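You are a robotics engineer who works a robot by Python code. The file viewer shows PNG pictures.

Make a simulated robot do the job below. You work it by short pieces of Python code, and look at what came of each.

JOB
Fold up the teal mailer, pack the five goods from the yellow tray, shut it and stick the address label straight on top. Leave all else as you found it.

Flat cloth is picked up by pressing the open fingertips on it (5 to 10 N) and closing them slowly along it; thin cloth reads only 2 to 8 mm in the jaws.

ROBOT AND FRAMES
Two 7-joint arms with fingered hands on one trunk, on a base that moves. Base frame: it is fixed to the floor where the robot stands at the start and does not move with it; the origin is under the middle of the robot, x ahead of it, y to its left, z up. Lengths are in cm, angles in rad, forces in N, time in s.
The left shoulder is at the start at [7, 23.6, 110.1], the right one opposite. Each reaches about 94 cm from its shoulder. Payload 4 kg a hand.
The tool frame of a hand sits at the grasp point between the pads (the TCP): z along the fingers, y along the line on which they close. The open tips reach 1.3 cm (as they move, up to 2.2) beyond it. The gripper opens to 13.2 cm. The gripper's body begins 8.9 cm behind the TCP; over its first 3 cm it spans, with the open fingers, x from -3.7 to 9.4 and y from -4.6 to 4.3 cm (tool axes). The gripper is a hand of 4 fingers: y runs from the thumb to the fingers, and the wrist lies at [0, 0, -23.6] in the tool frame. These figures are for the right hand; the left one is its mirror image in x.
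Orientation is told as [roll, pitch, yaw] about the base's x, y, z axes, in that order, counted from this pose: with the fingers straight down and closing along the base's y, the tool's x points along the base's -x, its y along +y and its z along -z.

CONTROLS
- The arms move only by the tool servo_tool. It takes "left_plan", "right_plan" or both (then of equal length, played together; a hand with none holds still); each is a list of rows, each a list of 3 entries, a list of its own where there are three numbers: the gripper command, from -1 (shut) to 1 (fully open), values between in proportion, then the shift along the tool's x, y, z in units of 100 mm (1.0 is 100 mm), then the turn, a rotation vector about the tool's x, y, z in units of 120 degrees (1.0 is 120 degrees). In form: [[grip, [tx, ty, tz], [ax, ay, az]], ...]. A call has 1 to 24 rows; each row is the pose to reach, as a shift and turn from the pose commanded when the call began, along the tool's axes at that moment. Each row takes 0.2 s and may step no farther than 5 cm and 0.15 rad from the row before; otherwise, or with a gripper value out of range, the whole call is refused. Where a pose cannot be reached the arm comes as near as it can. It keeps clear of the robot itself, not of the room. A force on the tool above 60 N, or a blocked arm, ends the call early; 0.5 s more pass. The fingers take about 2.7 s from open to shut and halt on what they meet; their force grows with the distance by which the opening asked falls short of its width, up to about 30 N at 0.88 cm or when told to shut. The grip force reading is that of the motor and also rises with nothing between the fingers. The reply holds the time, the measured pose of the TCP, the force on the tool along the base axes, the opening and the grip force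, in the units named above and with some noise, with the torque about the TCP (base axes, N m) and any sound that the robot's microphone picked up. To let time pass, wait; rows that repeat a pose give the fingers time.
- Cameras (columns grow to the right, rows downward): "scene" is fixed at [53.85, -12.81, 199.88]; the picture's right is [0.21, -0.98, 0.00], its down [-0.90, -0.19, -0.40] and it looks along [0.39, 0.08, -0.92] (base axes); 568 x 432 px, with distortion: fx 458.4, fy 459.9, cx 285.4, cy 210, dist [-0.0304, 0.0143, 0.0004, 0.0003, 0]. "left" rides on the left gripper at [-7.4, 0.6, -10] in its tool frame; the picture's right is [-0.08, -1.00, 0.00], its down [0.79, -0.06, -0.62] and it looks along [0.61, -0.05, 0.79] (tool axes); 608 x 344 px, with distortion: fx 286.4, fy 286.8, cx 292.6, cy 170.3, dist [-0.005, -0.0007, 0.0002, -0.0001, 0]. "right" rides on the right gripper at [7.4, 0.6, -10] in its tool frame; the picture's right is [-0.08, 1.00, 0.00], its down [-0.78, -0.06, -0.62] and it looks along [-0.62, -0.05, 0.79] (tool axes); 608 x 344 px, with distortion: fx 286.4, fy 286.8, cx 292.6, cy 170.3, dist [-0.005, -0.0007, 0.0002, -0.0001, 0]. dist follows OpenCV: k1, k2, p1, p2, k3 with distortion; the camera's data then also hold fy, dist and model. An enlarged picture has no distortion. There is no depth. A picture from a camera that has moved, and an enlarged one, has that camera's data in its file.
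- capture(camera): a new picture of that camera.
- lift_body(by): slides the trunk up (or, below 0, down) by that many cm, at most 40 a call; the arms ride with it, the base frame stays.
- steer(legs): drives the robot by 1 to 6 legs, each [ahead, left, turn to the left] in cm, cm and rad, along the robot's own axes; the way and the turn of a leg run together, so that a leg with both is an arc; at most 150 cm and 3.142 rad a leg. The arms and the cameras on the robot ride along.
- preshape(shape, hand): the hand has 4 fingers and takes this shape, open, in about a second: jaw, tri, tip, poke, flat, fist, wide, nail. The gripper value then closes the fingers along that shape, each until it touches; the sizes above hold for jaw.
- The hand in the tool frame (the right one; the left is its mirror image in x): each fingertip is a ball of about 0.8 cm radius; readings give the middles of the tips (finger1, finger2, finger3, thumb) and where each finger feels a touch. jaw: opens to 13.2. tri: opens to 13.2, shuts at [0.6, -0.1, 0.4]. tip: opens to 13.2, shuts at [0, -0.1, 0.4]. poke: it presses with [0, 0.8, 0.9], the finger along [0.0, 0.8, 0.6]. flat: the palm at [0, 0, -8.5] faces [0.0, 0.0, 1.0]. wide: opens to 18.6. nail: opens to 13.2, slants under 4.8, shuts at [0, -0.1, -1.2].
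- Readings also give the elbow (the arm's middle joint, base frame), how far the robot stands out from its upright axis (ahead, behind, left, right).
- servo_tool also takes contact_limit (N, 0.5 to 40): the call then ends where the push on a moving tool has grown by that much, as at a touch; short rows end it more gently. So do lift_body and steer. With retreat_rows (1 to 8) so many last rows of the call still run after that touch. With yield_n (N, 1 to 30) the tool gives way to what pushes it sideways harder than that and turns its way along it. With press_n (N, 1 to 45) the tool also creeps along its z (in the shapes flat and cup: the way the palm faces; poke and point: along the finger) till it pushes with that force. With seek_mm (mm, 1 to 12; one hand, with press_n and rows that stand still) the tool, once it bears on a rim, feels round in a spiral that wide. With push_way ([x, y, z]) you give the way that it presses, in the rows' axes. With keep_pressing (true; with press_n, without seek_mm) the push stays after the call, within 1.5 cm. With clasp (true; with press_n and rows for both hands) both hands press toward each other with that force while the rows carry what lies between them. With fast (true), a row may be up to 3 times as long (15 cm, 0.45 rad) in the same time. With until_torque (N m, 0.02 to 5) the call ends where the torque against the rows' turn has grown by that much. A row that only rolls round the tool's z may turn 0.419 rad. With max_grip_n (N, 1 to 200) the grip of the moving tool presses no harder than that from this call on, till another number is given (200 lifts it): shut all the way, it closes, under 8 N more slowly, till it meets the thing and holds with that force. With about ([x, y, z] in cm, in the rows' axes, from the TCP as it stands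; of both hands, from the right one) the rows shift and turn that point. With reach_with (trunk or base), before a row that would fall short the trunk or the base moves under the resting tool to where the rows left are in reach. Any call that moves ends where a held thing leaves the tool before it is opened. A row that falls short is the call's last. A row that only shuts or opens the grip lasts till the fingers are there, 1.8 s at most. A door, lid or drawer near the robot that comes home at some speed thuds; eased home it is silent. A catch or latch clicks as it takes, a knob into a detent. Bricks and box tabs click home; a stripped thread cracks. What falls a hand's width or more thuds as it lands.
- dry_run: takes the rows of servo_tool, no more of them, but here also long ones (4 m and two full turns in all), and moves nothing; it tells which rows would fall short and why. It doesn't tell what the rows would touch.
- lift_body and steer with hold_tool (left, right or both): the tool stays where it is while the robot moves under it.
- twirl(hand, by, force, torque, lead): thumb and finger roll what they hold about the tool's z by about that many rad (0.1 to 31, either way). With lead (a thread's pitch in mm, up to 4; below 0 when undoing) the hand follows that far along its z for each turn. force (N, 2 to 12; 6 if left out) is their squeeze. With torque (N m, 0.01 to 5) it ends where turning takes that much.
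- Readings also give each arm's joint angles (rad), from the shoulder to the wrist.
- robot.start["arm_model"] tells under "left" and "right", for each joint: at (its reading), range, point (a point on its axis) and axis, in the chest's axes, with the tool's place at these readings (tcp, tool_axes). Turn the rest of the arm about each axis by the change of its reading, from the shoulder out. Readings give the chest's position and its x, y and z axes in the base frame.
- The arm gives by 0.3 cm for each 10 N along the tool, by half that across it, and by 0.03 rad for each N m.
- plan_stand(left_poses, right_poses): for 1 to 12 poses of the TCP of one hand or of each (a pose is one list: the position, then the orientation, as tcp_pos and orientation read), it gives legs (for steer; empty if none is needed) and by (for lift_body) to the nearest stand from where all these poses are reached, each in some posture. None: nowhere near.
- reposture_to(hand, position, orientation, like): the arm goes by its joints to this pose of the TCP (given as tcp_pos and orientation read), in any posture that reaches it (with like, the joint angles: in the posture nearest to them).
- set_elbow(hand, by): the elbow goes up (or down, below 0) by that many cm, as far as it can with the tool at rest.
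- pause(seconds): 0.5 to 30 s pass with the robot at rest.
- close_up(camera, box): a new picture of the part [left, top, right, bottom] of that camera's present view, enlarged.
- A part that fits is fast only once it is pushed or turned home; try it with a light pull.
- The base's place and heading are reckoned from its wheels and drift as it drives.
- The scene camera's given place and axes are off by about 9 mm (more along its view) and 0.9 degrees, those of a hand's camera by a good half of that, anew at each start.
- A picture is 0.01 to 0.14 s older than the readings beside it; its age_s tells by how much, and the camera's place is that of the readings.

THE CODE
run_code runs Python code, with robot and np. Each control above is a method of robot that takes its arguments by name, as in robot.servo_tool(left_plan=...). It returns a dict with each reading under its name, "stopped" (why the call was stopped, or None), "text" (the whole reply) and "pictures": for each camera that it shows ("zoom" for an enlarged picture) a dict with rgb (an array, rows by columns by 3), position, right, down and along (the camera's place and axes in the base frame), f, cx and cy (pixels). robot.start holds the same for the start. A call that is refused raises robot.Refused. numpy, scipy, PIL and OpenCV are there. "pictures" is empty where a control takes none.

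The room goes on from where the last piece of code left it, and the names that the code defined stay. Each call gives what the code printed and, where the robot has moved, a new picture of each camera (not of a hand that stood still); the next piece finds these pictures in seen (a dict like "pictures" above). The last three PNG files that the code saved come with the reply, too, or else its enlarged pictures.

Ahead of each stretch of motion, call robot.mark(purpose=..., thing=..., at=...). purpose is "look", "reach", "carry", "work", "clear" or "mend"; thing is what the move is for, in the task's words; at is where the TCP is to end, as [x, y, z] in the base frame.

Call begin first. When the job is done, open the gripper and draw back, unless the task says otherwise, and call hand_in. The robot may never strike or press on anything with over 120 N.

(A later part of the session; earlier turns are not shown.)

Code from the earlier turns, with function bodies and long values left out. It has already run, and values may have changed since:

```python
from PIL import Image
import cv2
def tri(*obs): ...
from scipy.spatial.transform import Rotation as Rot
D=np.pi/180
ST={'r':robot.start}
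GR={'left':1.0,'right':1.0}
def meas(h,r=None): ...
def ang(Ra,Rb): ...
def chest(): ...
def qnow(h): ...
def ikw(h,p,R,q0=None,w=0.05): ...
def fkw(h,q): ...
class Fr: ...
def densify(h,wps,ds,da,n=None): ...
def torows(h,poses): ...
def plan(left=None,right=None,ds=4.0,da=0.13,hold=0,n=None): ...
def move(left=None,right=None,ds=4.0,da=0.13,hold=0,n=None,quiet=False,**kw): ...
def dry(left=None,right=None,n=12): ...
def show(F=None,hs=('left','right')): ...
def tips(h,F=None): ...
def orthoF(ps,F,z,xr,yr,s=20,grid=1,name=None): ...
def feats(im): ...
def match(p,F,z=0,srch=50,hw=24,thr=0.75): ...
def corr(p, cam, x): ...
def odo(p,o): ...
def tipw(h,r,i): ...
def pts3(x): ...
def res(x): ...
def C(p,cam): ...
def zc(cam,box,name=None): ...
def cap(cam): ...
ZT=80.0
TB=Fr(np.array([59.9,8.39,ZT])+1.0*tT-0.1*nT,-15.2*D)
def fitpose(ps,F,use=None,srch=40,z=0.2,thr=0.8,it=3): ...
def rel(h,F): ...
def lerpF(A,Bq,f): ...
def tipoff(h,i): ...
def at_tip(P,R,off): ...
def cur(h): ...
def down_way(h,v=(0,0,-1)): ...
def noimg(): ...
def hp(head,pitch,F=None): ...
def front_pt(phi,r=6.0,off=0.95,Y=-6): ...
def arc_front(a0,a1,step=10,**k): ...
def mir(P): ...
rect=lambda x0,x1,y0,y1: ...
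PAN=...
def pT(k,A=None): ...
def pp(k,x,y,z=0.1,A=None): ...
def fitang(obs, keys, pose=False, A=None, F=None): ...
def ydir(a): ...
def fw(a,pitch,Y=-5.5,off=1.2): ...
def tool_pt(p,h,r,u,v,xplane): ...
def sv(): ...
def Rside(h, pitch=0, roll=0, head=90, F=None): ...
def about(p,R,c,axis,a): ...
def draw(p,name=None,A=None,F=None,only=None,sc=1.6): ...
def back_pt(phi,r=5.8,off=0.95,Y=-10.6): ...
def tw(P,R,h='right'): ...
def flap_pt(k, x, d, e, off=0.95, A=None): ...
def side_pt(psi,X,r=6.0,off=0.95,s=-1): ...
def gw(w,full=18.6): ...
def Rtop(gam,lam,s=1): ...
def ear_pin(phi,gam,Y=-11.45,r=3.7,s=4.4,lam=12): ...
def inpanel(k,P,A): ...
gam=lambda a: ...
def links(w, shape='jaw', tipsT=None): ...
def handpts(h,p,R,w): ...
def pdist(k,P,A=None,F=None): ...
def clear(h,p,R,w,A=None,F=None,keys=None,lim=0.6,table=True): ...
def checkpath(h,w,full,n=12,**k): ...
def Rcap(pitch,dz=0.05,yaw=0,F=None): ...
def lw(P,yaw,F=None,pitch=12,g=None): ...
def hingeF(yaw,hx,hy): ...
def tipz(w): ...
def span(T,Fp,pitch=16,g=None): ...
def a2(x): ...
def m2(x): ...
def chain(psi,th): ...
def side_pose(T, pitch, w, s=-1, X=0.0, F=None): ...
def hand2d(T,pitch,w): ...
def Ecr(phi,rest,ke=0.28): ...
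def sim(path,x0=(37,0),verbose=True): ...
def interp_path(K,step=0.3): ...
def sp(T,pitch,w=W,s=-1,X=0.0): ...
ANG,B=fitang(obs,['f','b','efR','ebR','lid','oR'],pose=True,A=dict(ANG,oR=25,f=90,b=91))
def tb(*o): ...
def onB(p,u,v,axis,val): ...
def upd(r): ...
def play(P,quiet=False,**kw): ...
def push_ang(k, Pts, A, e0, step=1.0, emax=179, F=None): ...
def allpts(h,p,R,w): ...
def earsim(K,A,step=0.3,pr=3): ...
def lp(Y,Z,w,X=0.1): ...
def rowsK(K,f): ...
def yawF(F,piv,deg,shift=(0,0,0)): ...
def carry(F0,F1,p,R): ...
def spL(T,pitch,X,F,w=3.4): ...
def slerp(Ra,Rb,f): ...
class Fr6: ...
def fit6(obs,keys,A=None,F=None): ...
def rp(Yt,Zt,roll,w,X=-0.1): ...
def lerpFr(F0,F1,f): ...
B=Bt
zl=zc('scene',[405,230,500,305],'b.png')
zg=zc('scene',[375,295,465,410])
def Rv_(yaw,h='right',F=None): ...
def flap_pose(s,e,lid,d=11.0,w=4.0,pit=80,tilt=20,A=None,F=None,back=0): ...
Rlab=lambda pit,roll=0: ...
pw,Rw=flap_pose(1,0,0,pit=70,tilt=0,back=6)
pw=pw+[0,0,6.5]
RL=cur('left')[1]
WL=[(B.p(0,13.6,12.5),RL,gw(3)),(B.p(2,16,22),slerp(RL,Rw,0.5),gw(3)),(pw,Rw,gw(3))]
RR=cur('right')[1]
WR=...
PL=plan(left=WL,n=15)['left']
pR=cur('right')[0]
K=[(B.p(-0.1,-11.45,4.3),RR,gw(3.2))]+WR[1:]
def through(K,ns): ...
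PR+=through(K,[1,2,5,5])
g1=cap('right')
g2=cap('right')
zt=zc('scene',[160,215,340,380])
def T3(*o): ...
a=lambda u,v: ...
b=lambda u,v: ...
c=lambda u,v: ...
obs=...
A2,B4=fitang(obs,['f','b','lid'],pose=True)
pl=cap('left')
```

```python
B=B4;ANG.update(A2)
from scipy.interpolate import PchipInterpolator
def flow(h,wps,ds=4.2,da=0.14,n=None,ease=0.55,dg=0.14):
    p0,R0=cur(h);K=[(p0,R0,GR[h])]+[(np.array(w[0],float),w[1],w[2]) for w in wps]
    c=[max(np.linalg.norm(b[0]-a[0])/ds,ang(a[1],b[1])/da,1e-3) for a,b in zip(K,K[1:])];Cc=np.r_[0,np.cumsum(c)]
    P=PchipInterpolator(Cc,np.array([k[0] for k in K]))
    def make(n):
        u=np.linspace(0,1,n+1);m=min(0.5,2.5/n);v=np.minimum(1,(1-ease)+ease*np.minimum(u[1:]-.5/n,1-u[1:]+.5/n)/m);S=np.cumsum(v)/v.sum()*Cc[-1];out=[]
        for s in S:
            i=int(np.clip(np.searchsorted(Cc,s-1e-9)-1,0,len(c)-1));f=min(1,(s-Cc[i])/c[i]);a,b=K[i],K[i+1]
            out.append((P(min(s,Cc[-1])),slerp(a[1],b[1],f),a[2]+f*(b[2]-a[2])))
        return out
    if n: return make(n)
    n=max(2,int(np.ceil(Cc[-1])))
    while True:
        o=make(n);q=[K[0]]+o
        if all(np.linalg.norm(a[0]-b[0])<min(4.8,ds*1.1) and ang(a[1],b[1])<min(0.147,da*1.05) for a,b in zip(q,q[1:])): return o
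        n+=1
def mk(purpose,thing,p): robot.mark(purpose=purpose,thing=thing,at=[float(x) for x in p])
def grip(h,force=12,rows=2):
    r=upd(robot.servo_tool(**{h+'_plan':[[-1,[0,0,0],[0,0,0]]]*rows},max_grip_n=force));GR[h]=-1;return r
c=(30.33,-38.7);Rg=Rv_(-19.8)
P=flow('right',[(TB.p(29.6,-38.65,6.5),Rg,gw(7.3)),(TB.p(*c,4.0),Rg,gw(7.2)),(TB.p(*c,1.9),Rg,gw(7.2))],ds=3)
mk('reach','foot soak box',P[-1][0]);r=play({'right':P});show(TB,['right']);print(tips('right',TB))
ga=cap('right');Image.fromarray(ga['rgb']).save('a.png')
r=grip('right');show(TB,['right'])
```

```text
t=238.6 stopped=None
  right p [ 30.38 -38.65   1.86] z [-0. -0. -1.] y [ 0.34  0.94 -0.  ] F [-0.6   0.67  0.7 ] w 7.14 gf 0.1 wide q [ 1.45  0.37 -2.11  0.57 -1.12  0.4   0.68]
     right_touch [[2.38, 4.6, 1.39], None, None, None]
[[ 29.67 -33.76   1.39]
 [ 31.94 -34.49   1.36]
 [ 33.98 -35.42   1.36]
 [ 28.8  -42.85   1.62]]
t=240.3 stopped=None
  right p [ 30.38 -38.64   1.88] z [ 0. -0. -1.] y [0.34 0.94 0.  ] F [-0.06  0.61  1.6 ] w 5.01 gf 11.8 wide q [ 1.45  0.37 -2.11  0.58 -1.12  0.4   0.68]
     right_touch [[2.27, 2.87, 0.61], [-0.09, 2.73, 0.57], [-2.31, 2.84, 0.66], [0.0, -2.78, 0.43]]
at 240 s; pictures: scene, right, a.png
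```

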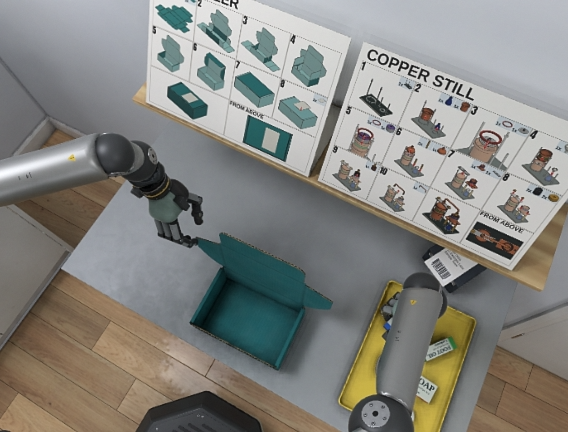

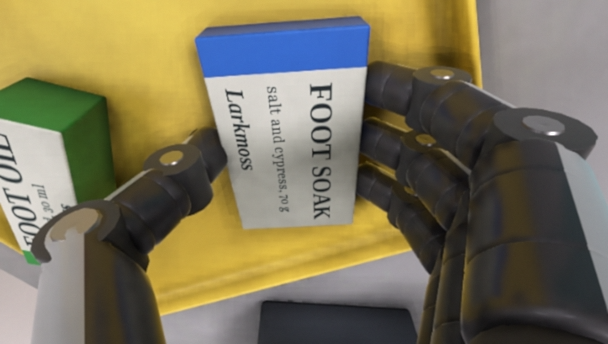

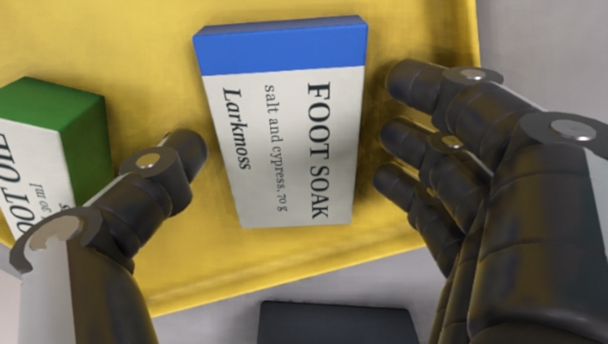

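```python
Rb=Rv_(0,F=B)
W=[(TB.p(30,-38.5,5),Rg,-1),(TB.p(22,-33,11),Rv_(-14),-1),(TB.p(13.5,-21,12.8),Rv_(-5),-1),(B.p(0.6,-6,12.8),Rb,-1),(B.p(1.0,2.6,11.3),Rb,-1),(B.p(1.2,3.9,7),Rb,-1),(B.p(1.2,3.9,2.6),Rb,-1)]
P=flow('right',W)+[(B.p(1.2,3.9,1.9),Rb,-1),(B.p(1.2,3.9,1.6),Rb,-1)]
def objclear(P,L,Wd,z0,z1,lim=0.8,w=None):
    C_=np.array([[x,y,z] for x in np.linspace(-L/2,L/2,5) for y in np.linspace(-Wd/2,Wd/2,3) for z in (z0,z1)])
    for p,R,g in P:
        Q=p+C_@R.T;o=['obj-%s %.1f'%(k,pdist(k,Q).min()) for k in PAN if k!='base' and pdist(k,Q).min()<lim]
        o+=clear('right',p,R,w or Wd,keys=[k for k in PAN if k!='base'],lim=lim,table=False)
        if o: print(B.inv(p).round(1),o)
objclear(P,8.9,5.5,-0.4,1.4);print(len(P))
```

```text
18
at 240 s; pictures: none, as the robot has not moved
```

```python
mk('carry','foot soak box',P[-1][0]);r=play({'right':P});show(B,['right'])
pr=cap('right');draw(pr,'a.png',sc=2)
```

```text
t=244.3 stopped=None
  right p [0.9  4.16 1.89] z [-0.    0.01 -1.  ] y [0.   1.   0.01] F [ 0.85  0.3  -0.6 ] w 4.97 gf 12.2 wide q [ 1.52  0.01 -2.01  1.36 -1.12  0.04  1.34]
     right_touch [[2.29, 2.7, 0.48], [-0.01, 2.71, 0.53], [-2.38, 2.68, 0.51], [-0.02, -2.79, 0.42]]
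at 244 s; pictures: scene, right, a.png
```

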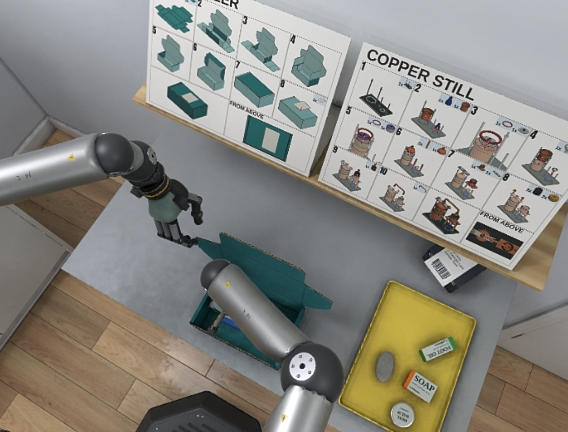

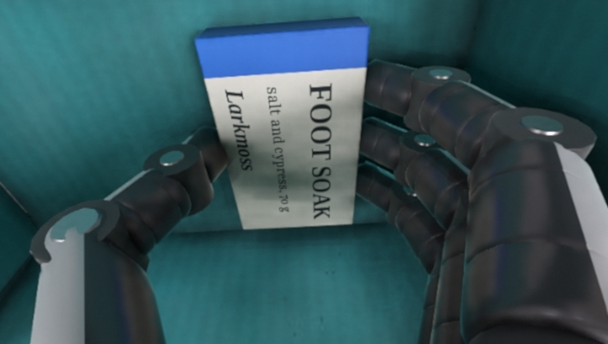

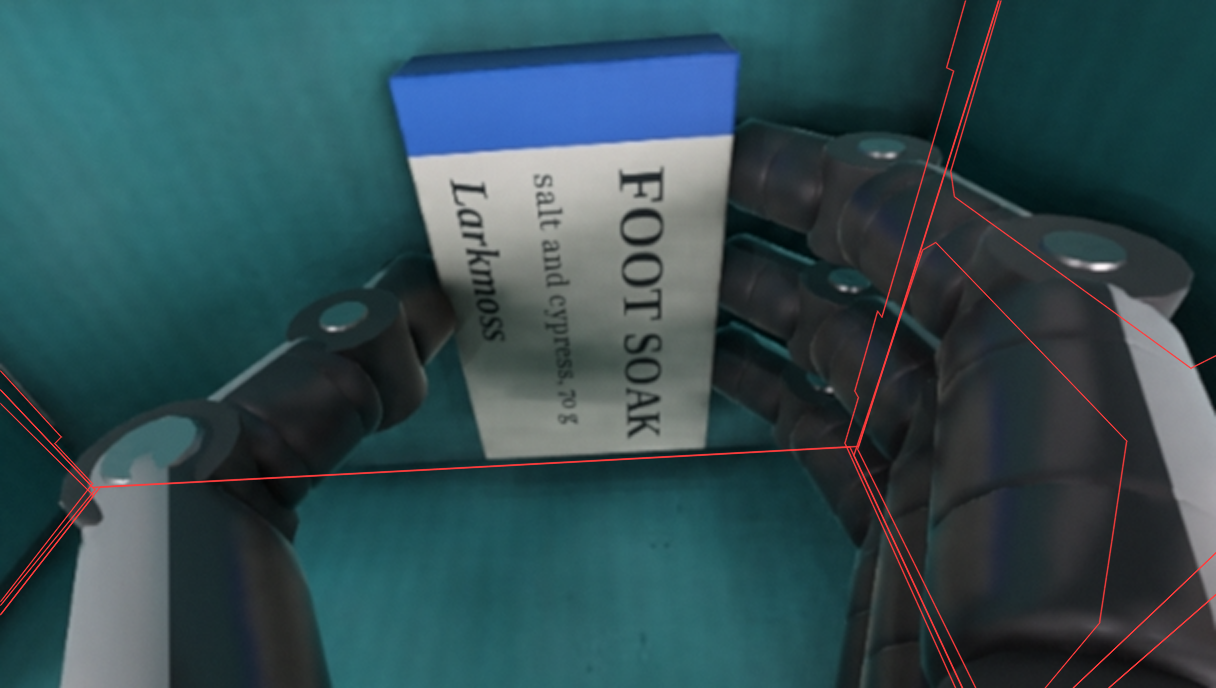

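```python
def setdown(maxd=0.6,lim=2.5,F=None):
    p,R=cur('right');r=play({'right':[(p-[0,0,maxd*f],R,-1) for f in (0.34,0.67,1)]},quiet=True,contact_limit=lim);print('  down at',B.inv(meas('right')[0]),ST['r']['right_force']);return r
def release(w):
    p,R=cur('right');p=meas('right')[0];r=play({'right':[(p,R,gw(w))]});return r
setdown(0.5)
mk('clear','foot soak box',B.p(1,3.9,11));release(6.7)
ct=(10.05,-46.7);Rt=Rv_(0)
W=[(B.p(0.9,3.9,5),Rb,gw(6.7)),(B.p(0.6,2.5,10.5),Rb,gw(6.8)),(B.p(-0.5,-8,12),Rb,gw(7.2)),(TB.p(10,-35,11),Rt,gw(7.6)),(TB.p(ct[0],-45.5,7.5),Rt,gw(7.6)),(TB.p(*ct,4.6),Rt,gw(7.6))]
P=flow('right',W);mk('reach','heel balm tin',TB.p(*ct,2.0));r=play({'right':P});show(TB,['right'])
g3=cap('right');Image.fromarray(cv2.resize(g3['rgb'],None,fx=2,fy=2,interpolation=cv2.INTER_CUBIC)).save('a.png')
orthoF(g3,TB,2.4,(4,24),(-55,-33),s=35,grid=1,name='b.png');zt=zc('scene',[160,215,340,380]);draw(zt,'c.png',sc=1.5);
```

```text
>> stopped in row 2 (right hand): the force on the tool changed by as much as was asked; the commanded pose now lies on the row's line, as far along as the tool got
  STOP stopped in row 2 (right hand): the force on the tool changed by as much as was asked; the commanded pose now lies on the row's line, as far along as the tool got
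  down at [0.94 4.16 1.87] [-0.2, 0.4, -0.6]
t=251.6 stopped=None
  right p [ 10.25 -46.69   4.97] z [ 0. -0. -1.] y [-0.  1. -0.] F [-0.71  0.33  0.3 ] w 7.59 gf 0.1 wide q [ 1.71  1.13 -2.16  1.7  -1.1  -0.01  0.56]
at 252 s; pictures: scene, right, a.png, b.png, c.png
```

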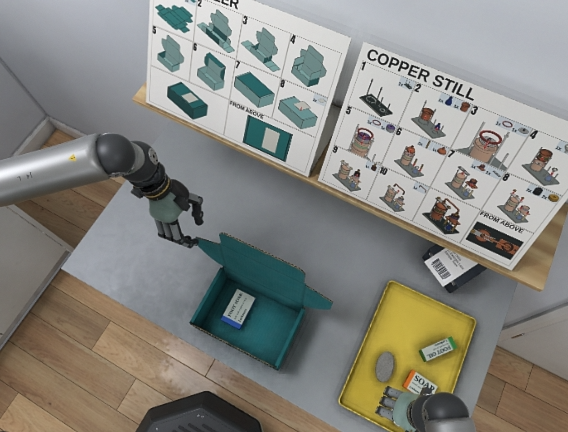

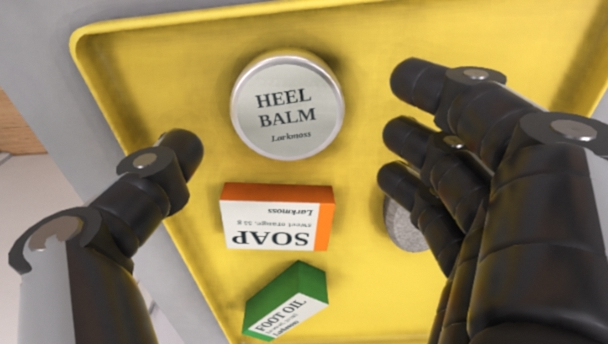

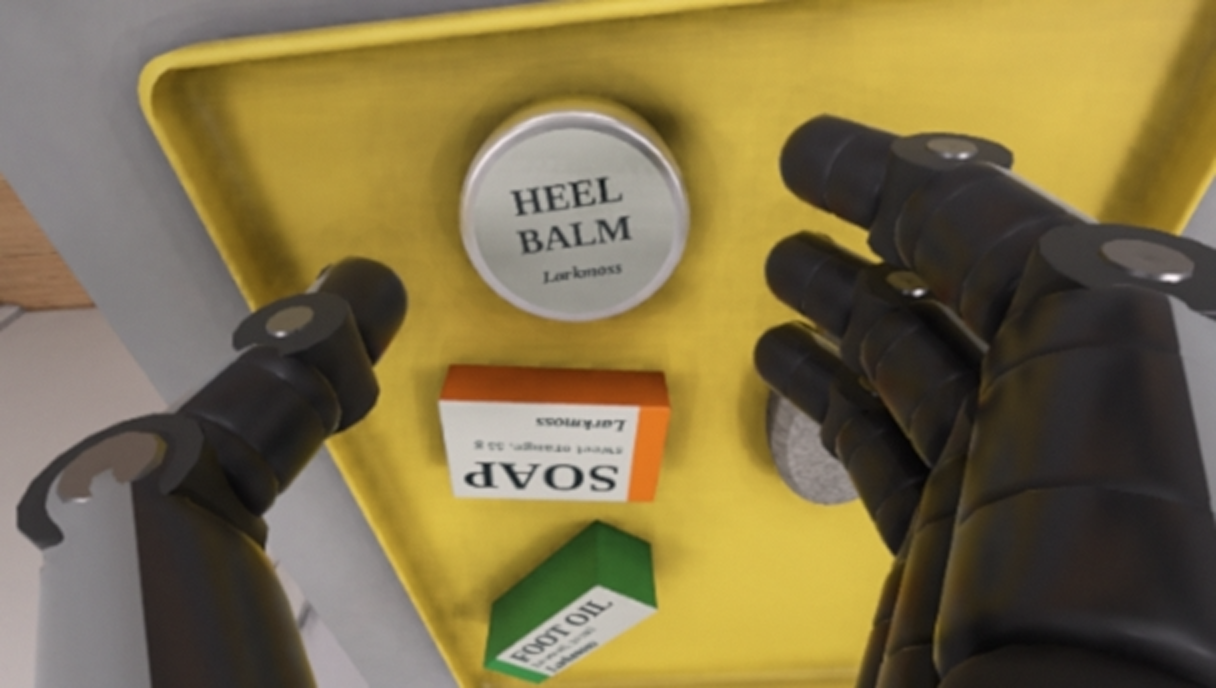

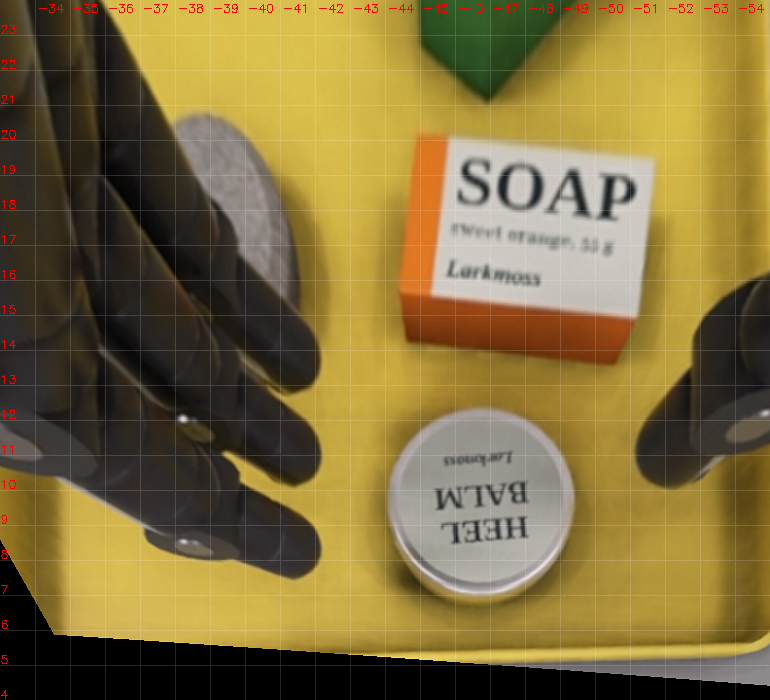

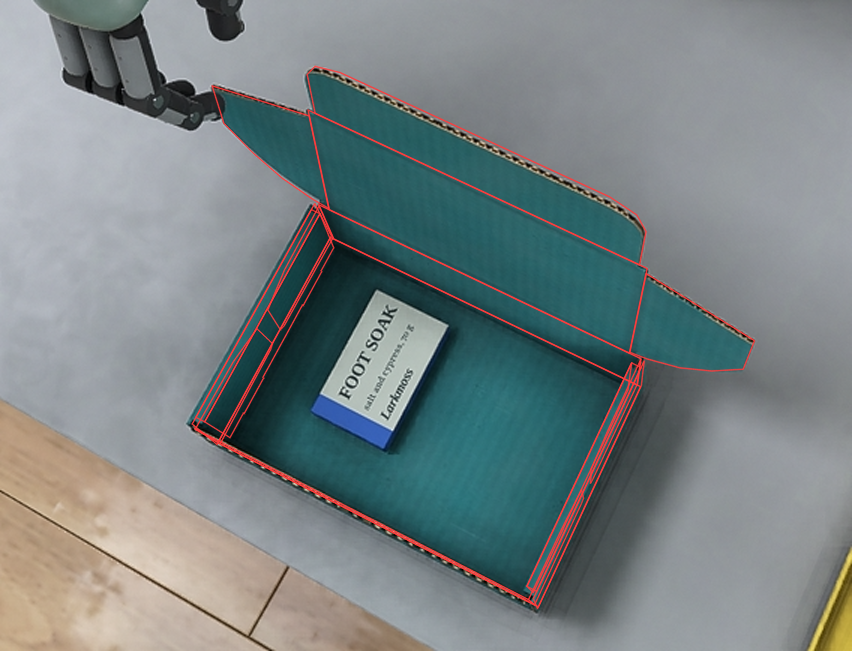

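```python
ct=(9.9,-46.75)
P=flow('right',[(TB.p(*ct,2.0),Rt,gw(7.2))],n=3);mk('reach','heel balm tin',P[-1][0]);r=play({'right':P});r=grip('right');show(TB,['right'])
wd=ST['r']['right_grip_width']
assert 4.3<wd<6
zg_=TB.inv(meas('right')[0])[2]
W=[(TB.p(9.8,-46.3,5),Rt,-1),(TB.p(9.5,-38,11),Rt,-1),(TB.p(9.3,-24,12.8),Rb,-1),(B.p(-3.2,-7.5,12.4),Rb,-1),(B.p(-3.4,-4.0,9),Rb,-1)]
P=flow('right',W);objclear(P,5.4,5.4,-0.4,1.7)
mk('carry','heel balm tin',B.p(-3.6,-4,2));r=play({'right':P});show(B,['right'])
pr=cap('right');draw(pr,'a.png',sc=2)
```

```text
t=254.5 stopped=None
  right p [  9.67 -46.75   1.78] z [-0.    0.01 -1.  ] y [-0.    1.    0.01] F [0.54 1.08 2.2 ] w 4.76 gf 0.1 wide q [ 1.6   1.12 -2.11  1.65 -1.05 -0.02  0.52]
     right_touch [None, None, [-2.26, 2.49, 1.17], [-0.02, -2.82, 0.52]]
t=258.0 stopped=None
  right p [-3.08 -3.9   8.92] z [ 0.   -0.01 -1.  ] y [ 0.  1. -0.] F [ 0.04 -0.61 -0.4 ] w 0.0 gf 12.1 wide q [ 1.69  0.28 -1.98  1.79 -1.18  0.03  1.47]
at 258 s; pictures: scene, right, a.png
```

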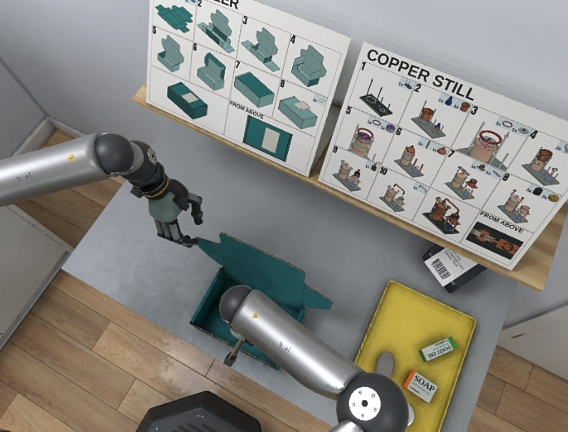

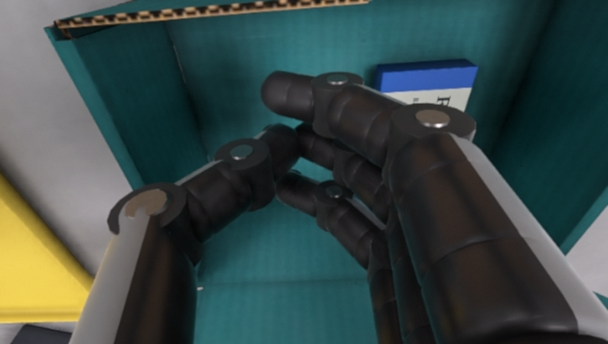

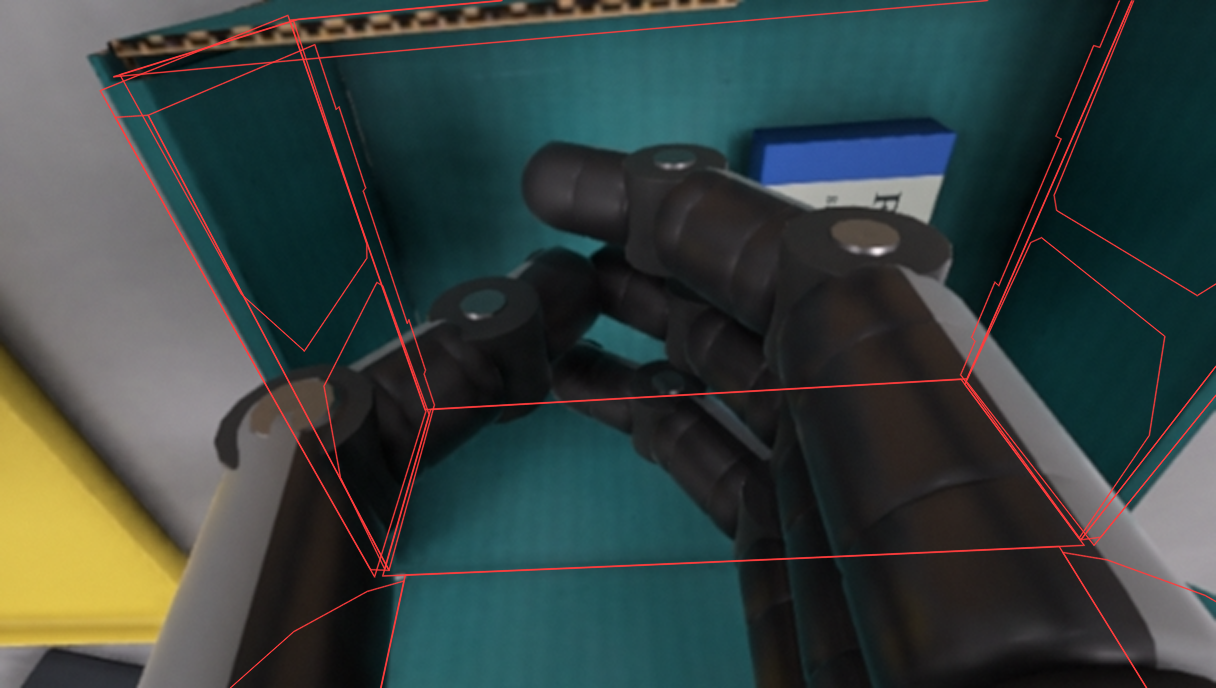

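```python
W=[(B.p(-3.2,-6.5,11),Rb,gw(1.5)),(TB.p(9.5,-22,11.5),Rt,gw(4.5)),(TB.p(9.7,-38,10),Rt,gw(7.4)),(TB.p(9.9,-45.8,7),Rt,gw(7.6)),(TB.p(9.9,-46.75,4.8),Rt,gw(7.6))]
P=flow('right',W);mk('mend','heel balm tin',TB.p(*ct,2.15));r=play({'right':P});show(TB,['right'])
g3=cap('right');orthoF(g3,TB,2.25,(4,24),(-55,-33),s=35,grid=1,name='b.png');zq=zc('right',[200,20,380,180],'a.png')
```

```text
t=261.5 stopped=None
  right p [ 10.01 -46.64   4.69] z [ 0.  0. -1.] y [-0.  1.  0.] F [-0.53  0.06  0.5 ] w 7.52 gf 0.0 wide q [ 1.69  1.14 -2.13  1.7  -1.11 -0.01  0.54]
at 262 s; pictures: scene, right, b.png, a.png
```

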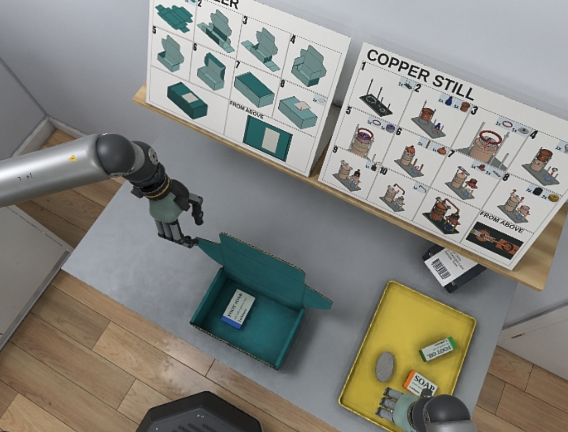

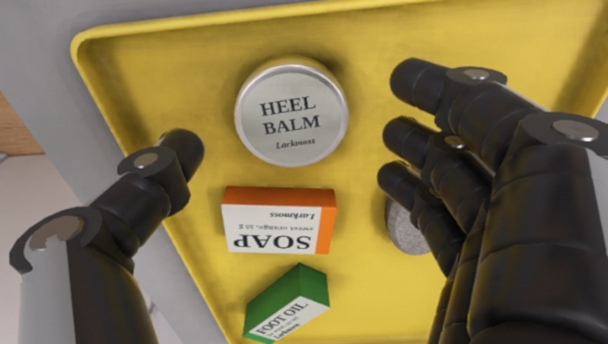

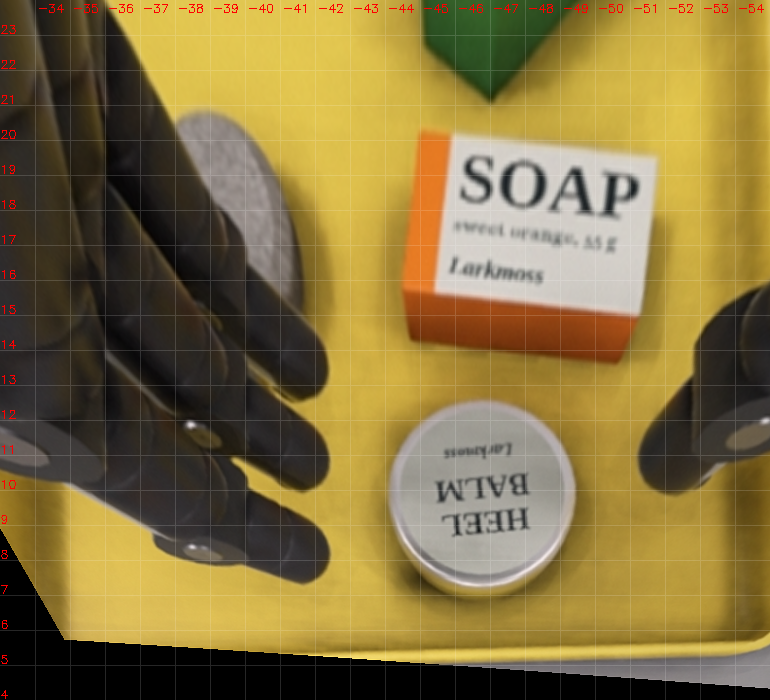

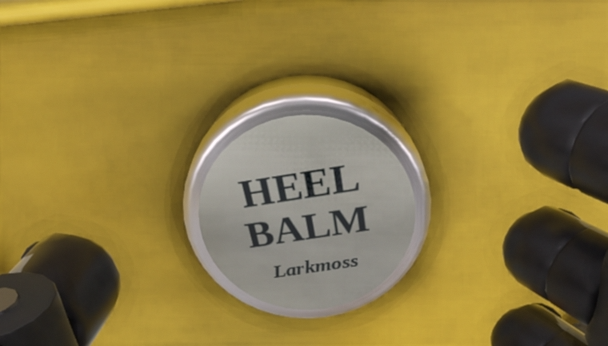

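```python
P=flow('right',[(TB.p(9.92,-46.78,2.1),Rt,gw(7.0))],n=3);mk('reach','heel balm tin',P[-1][0]);r=play({'right':P});show(TB,['right']);r=grip('right',12,4);show(TB,['right']);print(tips('right',TB))
```

```text
t=262.8 stopped=None
  right p [  9.88 -46.83   2.18] z [-0.  0. -1.] y [0. 1. 0.] F [ 0.   0.  -0.3] w 6.98 gf 0.0 wide q [ 1.62  1.12 -2.14  1.66 -1.05 -0.02  0.53]
t=264.9 stopped=None
  right p [  9.89 -46.84   2.2 ] z [-0.  0. -1.] y [0. 1. 0.] F [ 0.05 -0.19 -0.2 ] w 4.39 gf 11.9 wide q [ 1.62  1.12 -2.14  1.66 -1.05 -0.02  0.53]
     right_touch [[1.86, 1.48, 0.59], [-0.08, 2.66, 0.59], [-1.91, 2.08, 0.62], [-0.04, -2.84, 0.47]]
[[  7.58 -44.85   1.68]
 [  9.93 -43.64   1.68]
 [ 12.2  -44.29   1.68]
 [  9.88 -50.36   1.93]]
at 265 s; pictures: scene, right
```

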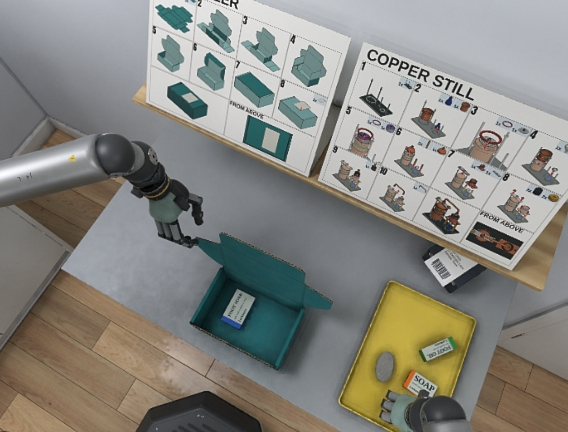

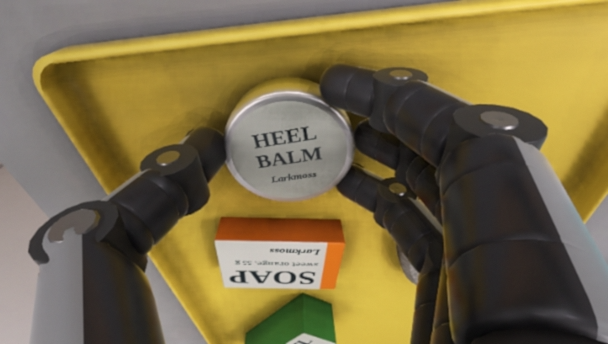

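```python
W=[(TB.p(9.8,-46.4,5),Rt,-1),(TB.p(9.5,-38,11),Rt,-1),(TB.p(9.3,-24,12.8),Rb,-1),(B.p(-3.2,-7.3,12.4),Rb,-1),(B.p(-3.5,-3.9,8.5),Rb,-1),(B.p(-3.6,-3.8,2.7),Rb,-1)]
P=flow('right',W);objclear(P,5.4,5.4,-0.4,1.7,lim=0.6)
mk('carry','heel balm tin',B.p(-3.6,-3.8,2.1));r=play({'right':P});show(B,['right'])
if not r['stopped'] and r['right_grip_width']>3.5:
    p,R=cur('right');p1=B.p(-3.6,-3.8,1.7);r=play({'right':[(p+(p1-p)*f,R,-1) for f in (0.4,0.7,1)]},quiet=True,contact_limit=2.5);show(B,['right'])
pr=cap('right');draw(pr,'a.png',sc=2)
```

```text
t=268.7 stopped=None
  right p [-3.68 -3.86  2.54] z [-0. -0. -1.] y [ 0.  1. -0.] F [-0.2  -0.46 -1.1 ] w 4.25 gf 12.3 wide q [ 1.52  0.27 -1.99  1.7  -1.15 -0.1   1.39]
     right_touch [[1.79, 1.43, 0.64], [-0.1, 2.52, 0.62], [-1.87, 2.05, 0.57], [0.0, -2.67, 0.43]]
  >> stopped in row 3 (right hand): the force on the tool changed by as much as was asked; the commanded pose now lies on the row's line, as far along as the tool got
  STOP stopped in row 3 (right hand): the force on the tool changed by as much as was asked; the commanded pose now lies on the row's line, as far along as the tool got
t=269.9 stopped=stopped in row 3 (right hand): the force on the tool changed by as much as was asked; the commanded pose now lies on the row's line, as far along as the tool got
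  right p [-3.66 -3.89  2.16] z [-0. -0. -1.] y [ 0.  1. -0.] F [-0.25 -0.26  0.  ] w 4.31 gf 11.5 wide q [ 1.52  0.26 -2.    1.69 -1.14 -0.11  1.38]
     right_touch [[1.83, 1.44, 0.57], [-0.1, 2.64, 0.65], [-1.9, 2.1, 0.61], [0.02, -2.8, 0.39]]
at 270 s; pictures: scene, right, a.png
```

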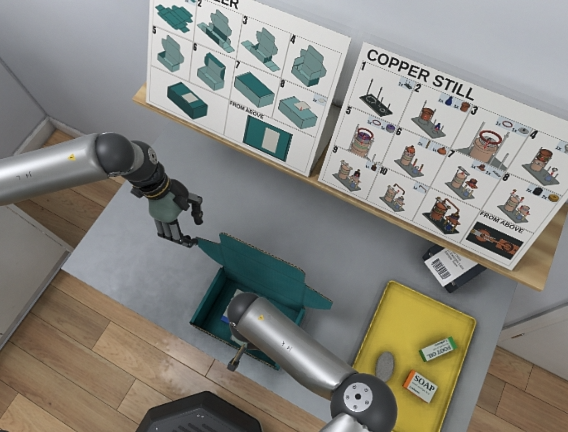

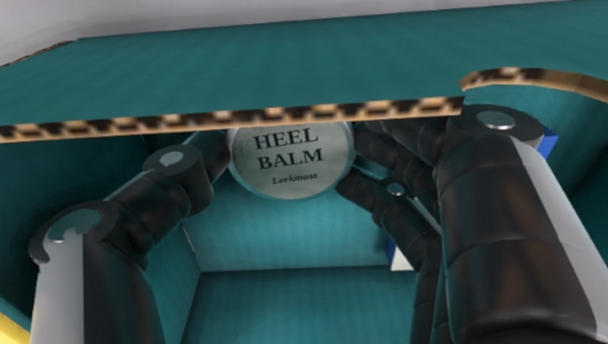

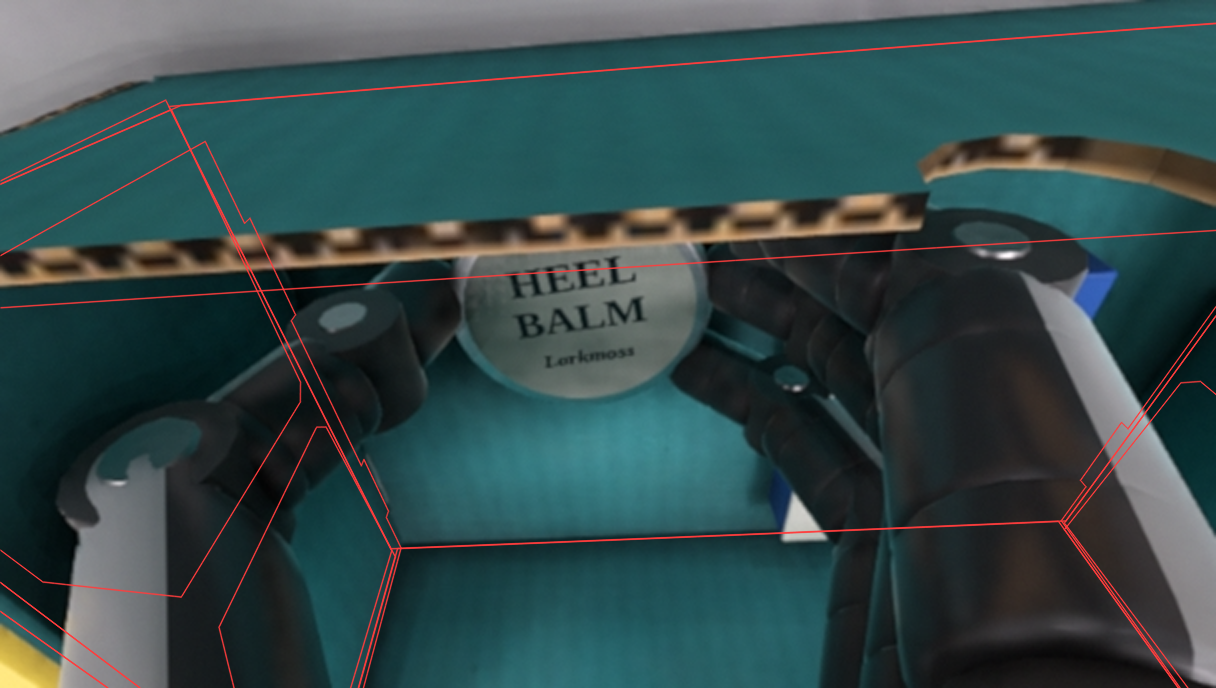

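```python
mk('clear','heel balm tin',B.p(-3.5,-4,11));release(6.2)
cs=(17.65,-47.05);Rs=Rv_(-95.8)
W=[(B.p(-3.6,-3.9,5),Rb,gw(6.2)),(B.p(-3.2,-5.2,10.8),Rv_(-3),gw(6.2)),(TB.p(11,-22,12),Rv_(-33),gw(6.1)),(TB.p(15.5,-39,10.5),Rv_(-76),gw(6)),(TB.p(17.4,-46.3,7.2),Rv_(-93),gw(5.9)),(TB.p(*cs,4.9),Rs,gw(5.9))]
P=flow('right',W)
for p,R,g in P:
    o=clear('right',p,R,6.2,lim=0.5,table=False)
    if o: print(B.inv(p).round(1),o)
mk('reach','soap',TB.p(*cs,2.05));r=play({'right':P});show(TB,['right'])
g4=cap('right');orthoF(g4,TB,2.25,(10,34),(-55,-33),s=35,grid=1,name='b.png');zt=zc('scene',[160,215,340,380]);draw(zt,'c.png',sc=1.5);print(tips('right',TB))
```

```text
t=275.0 stopped=None
  right p [ 17.85 -47.09   4.82] z [-0. -0. -1.] y [ 1.   -0.09 -0.  ] F [ 0.53  0.35 -0.2 ] w 6.02 gf 0.0 wide q [ 1.58  0.94 -2.02  1.36 -1.14  0.09  2.1 ]
[[ 21.86 -45.18   4.28]
 [ 21.64 -47.34   4.26]
 [ 21.42 -49.73   4.35]
 [ 13.91 -46.72   4.55]]
at 275 s; pictures: scene, right, b.png, c.png
```

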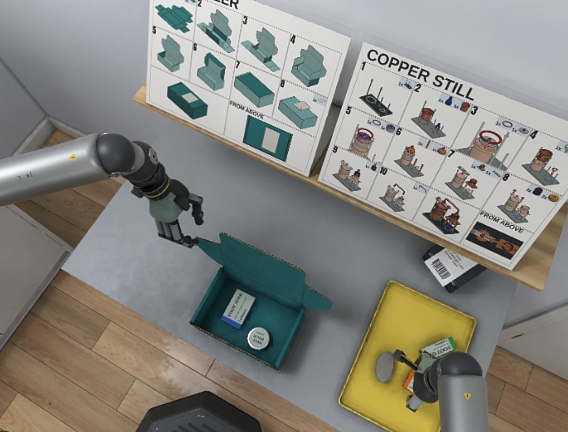

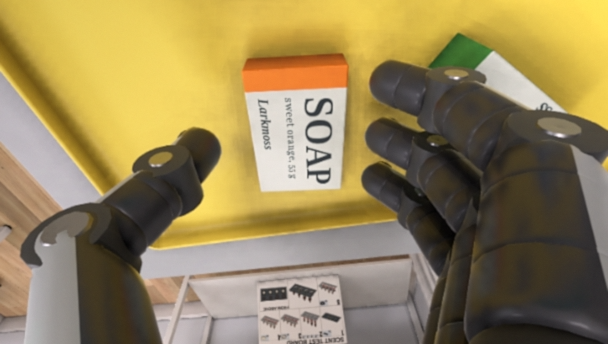

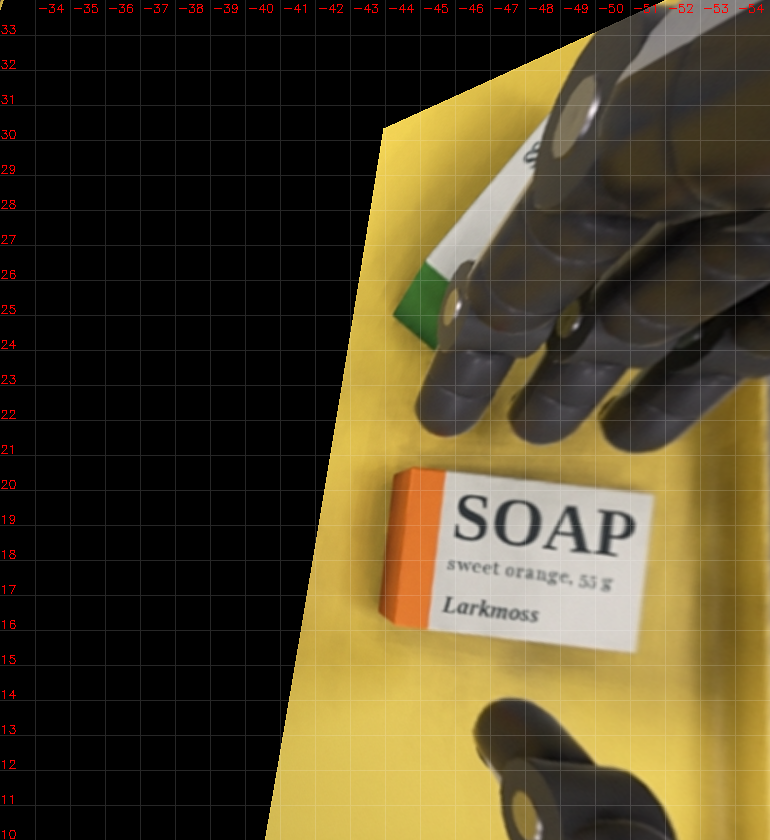

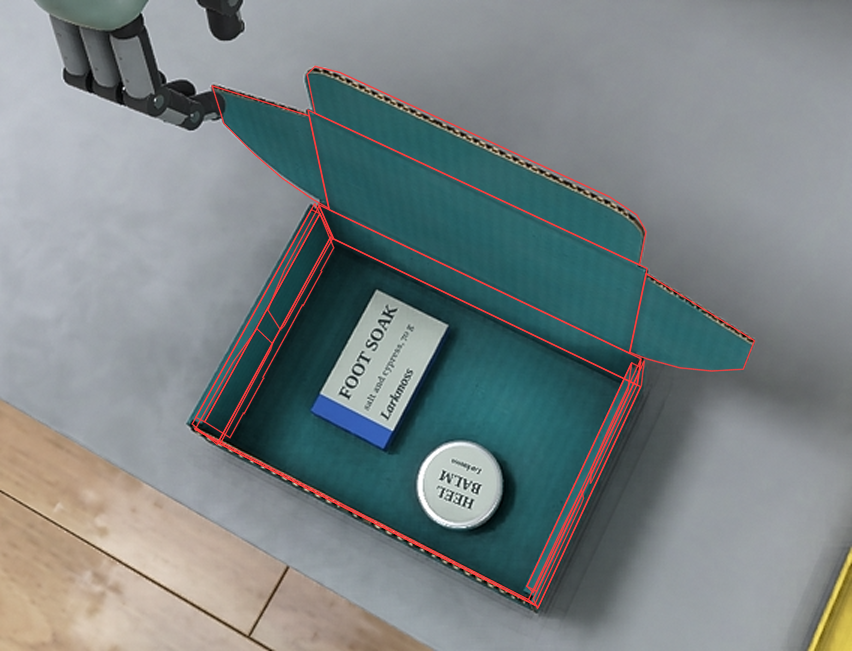

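```python
P=flow('right',[(TB.p(17.8,-47.1,2.1),Rs,gw(5.9))],n=3);mk('reach','soap',P[-1][0]);r=play({'right':P});show(TB,['right']);r=grip('right',12,4);show(TB,['right'])
pr=cap('right');p,R=meas('right');Fh=Fr(np.r_[p[:2],ZT],np.arctan2(-R[1,0],-R[0,0]));orthoF(pr,Fh,2.3,(-5,7),(-6,6),s=50,grid=1,name='a.png');orthoF(zt,B,2.1,(-9,9),(-13,13),s=35,grid=1,name='b.png');
```

```text
t=276.5 stopped=None
  right p [ 17.79 -46.99   2.17] z [ 0.  0. -1.] y [ 0.99 -0.1   0.  ] F [-0.42 -0.74 -0.3 ] w 6.02 gf 0.1 wide q [ 1.52  0.93 -2.02  1.32 -1.09  0.09  2.1 ]
t=278.2 stopped=None
  right p [ 17.78 -46.99   2.15] z [ 0.  0. -1.] y [ 0.99 -0.1   0.  ] F [ 0.66 -0.13 -0.9 ] w 4.25 gf 11.7 wide q [ 1.52  0.93 -2.02  1.32 -1.08  0.09  2.1 ]
     right_touch [[2.32, 2.16, 0.47], [0.01, 2.25, 0.5], [-2.36, 2.19, 0.44], [-0.02, -2.4, 0.37]]
at 278 s; pictures: scene, right, a.png, b.png
```

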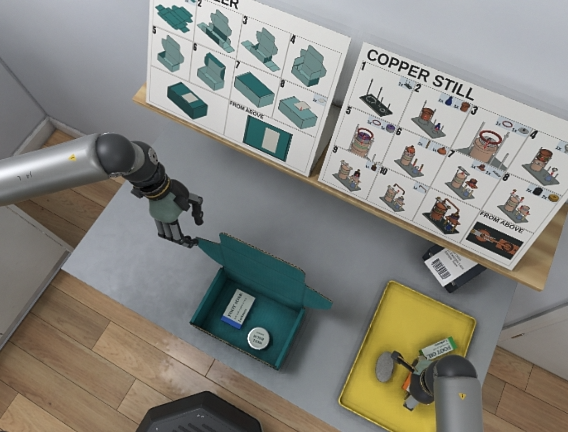

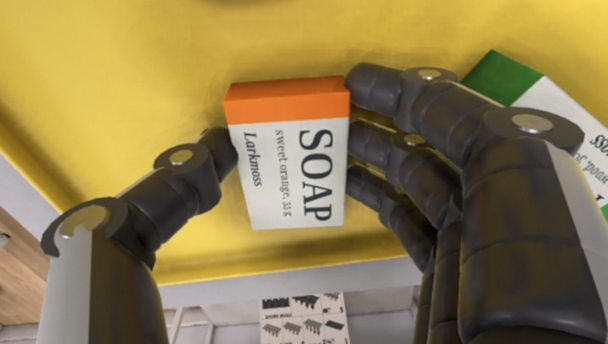

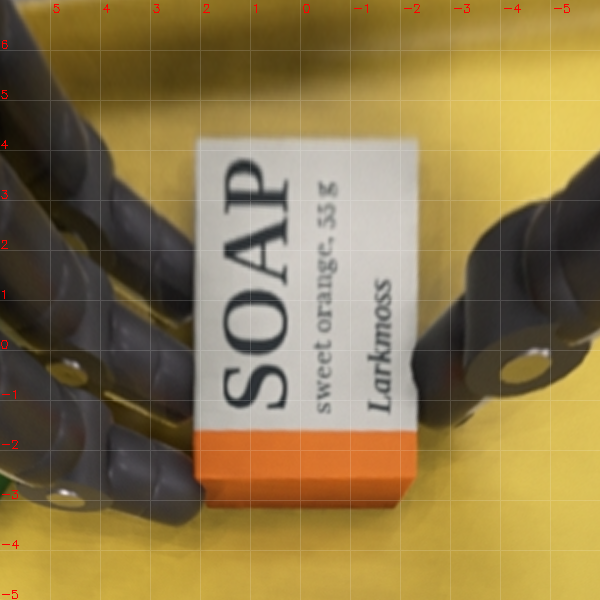

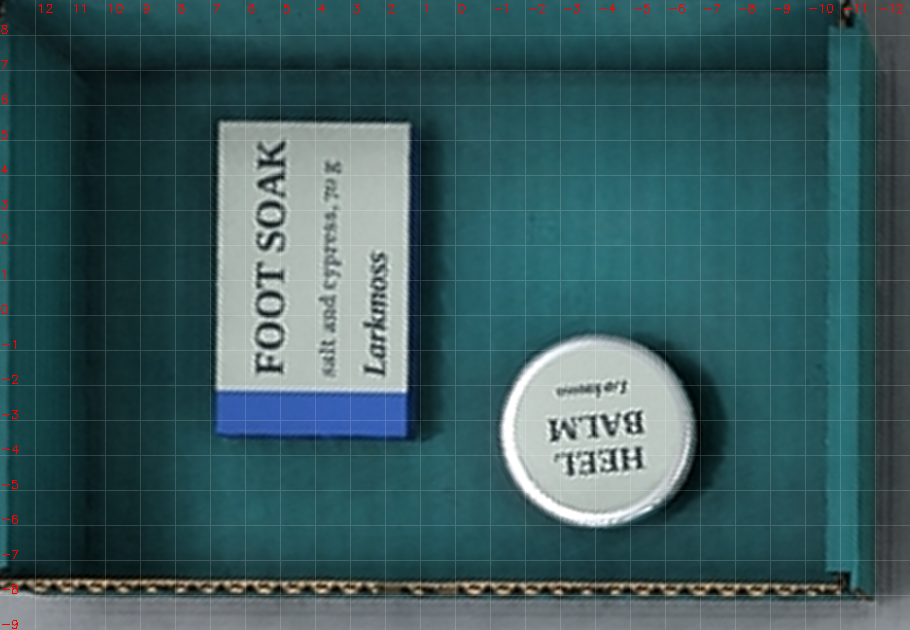

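```python
Rb2=Rb@Rot.from_rotvec([0,-2.5*D,0]).as_matrix();print(B.R.T@Rb2[:,2])
W=[(TB.p(17.6,-46.8,5.2),Rs,-1),(TB.p(15.5,-39,11),Rv_(-76),-1),(TB.p(12.5,-23,13),Rv_(-30),-1),(B.p(1.0,-7,13),Rb2,-1),(B.p(2.1,-3.9,10),Rb2,-1),(B.p(2.45,-3.8,4.8),Rb2,-1)]
P=flow('right',W)
def objclear(P,L,Wd,z0,z1,lim=0.8,w=None,off=0):
    C_=np.array([[x-off,y,z] for x in np.linspace(-L/2,L/2,5) for y in np.linspace(-Wd/2,Wd/2,3) for z in (z0,z1)]);bad=[]
    for p,R,g in P:
        Q=p+C_@R.T;o=['obj-%s %.1f'%(k,pdist(k,Q).min()) for k in PAN if k!='base' and pdist(k,Q).min()<lim]
        o+=clear('right',p,R,w or Wd,keys=[k for k in PAN if k!='base'],lim=lim,table=False)
        if o: print(B.inv(p).round(1),o);bad.append(o)
    return bad
bad=objclear(P,7,4.5,-0.2,1.9,lim=0.4,off=0.85)
if not bad and (B.R.T@Rb2[:,2])[0]>0:
    mk('carry','soap',B.p(2.45,-3.8,2.1));r=play({'right':P});show(B,['right'])
    pr=cap('right');orthoF(pr,B,2.0,(-7,9),(-10,8),s=45,grid=1,name='a.png')
```

```text
[ 0.04  0.   -1.  ]
t=282.8 stopped=None
  right p [ 2.56 -3.78  4.79] z [ 0.04  0.   -1.  ] y [0.01 1.   0.  ] F [ 0.38  0.6  -1.3 ] w 4.19 gf 11.8 wide q [ 1.59  0.22 -2.02  1.55 -1.11 -0.01  1.29]
     right_touch [[2.28, 2.21, 0.41], [-0.01, 2.23, 0.53], [-2.28, 2.19, 0.51], [-0.03, -2.44, 0.24]]
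at 283 s; pictures: scene, right, a.png
```

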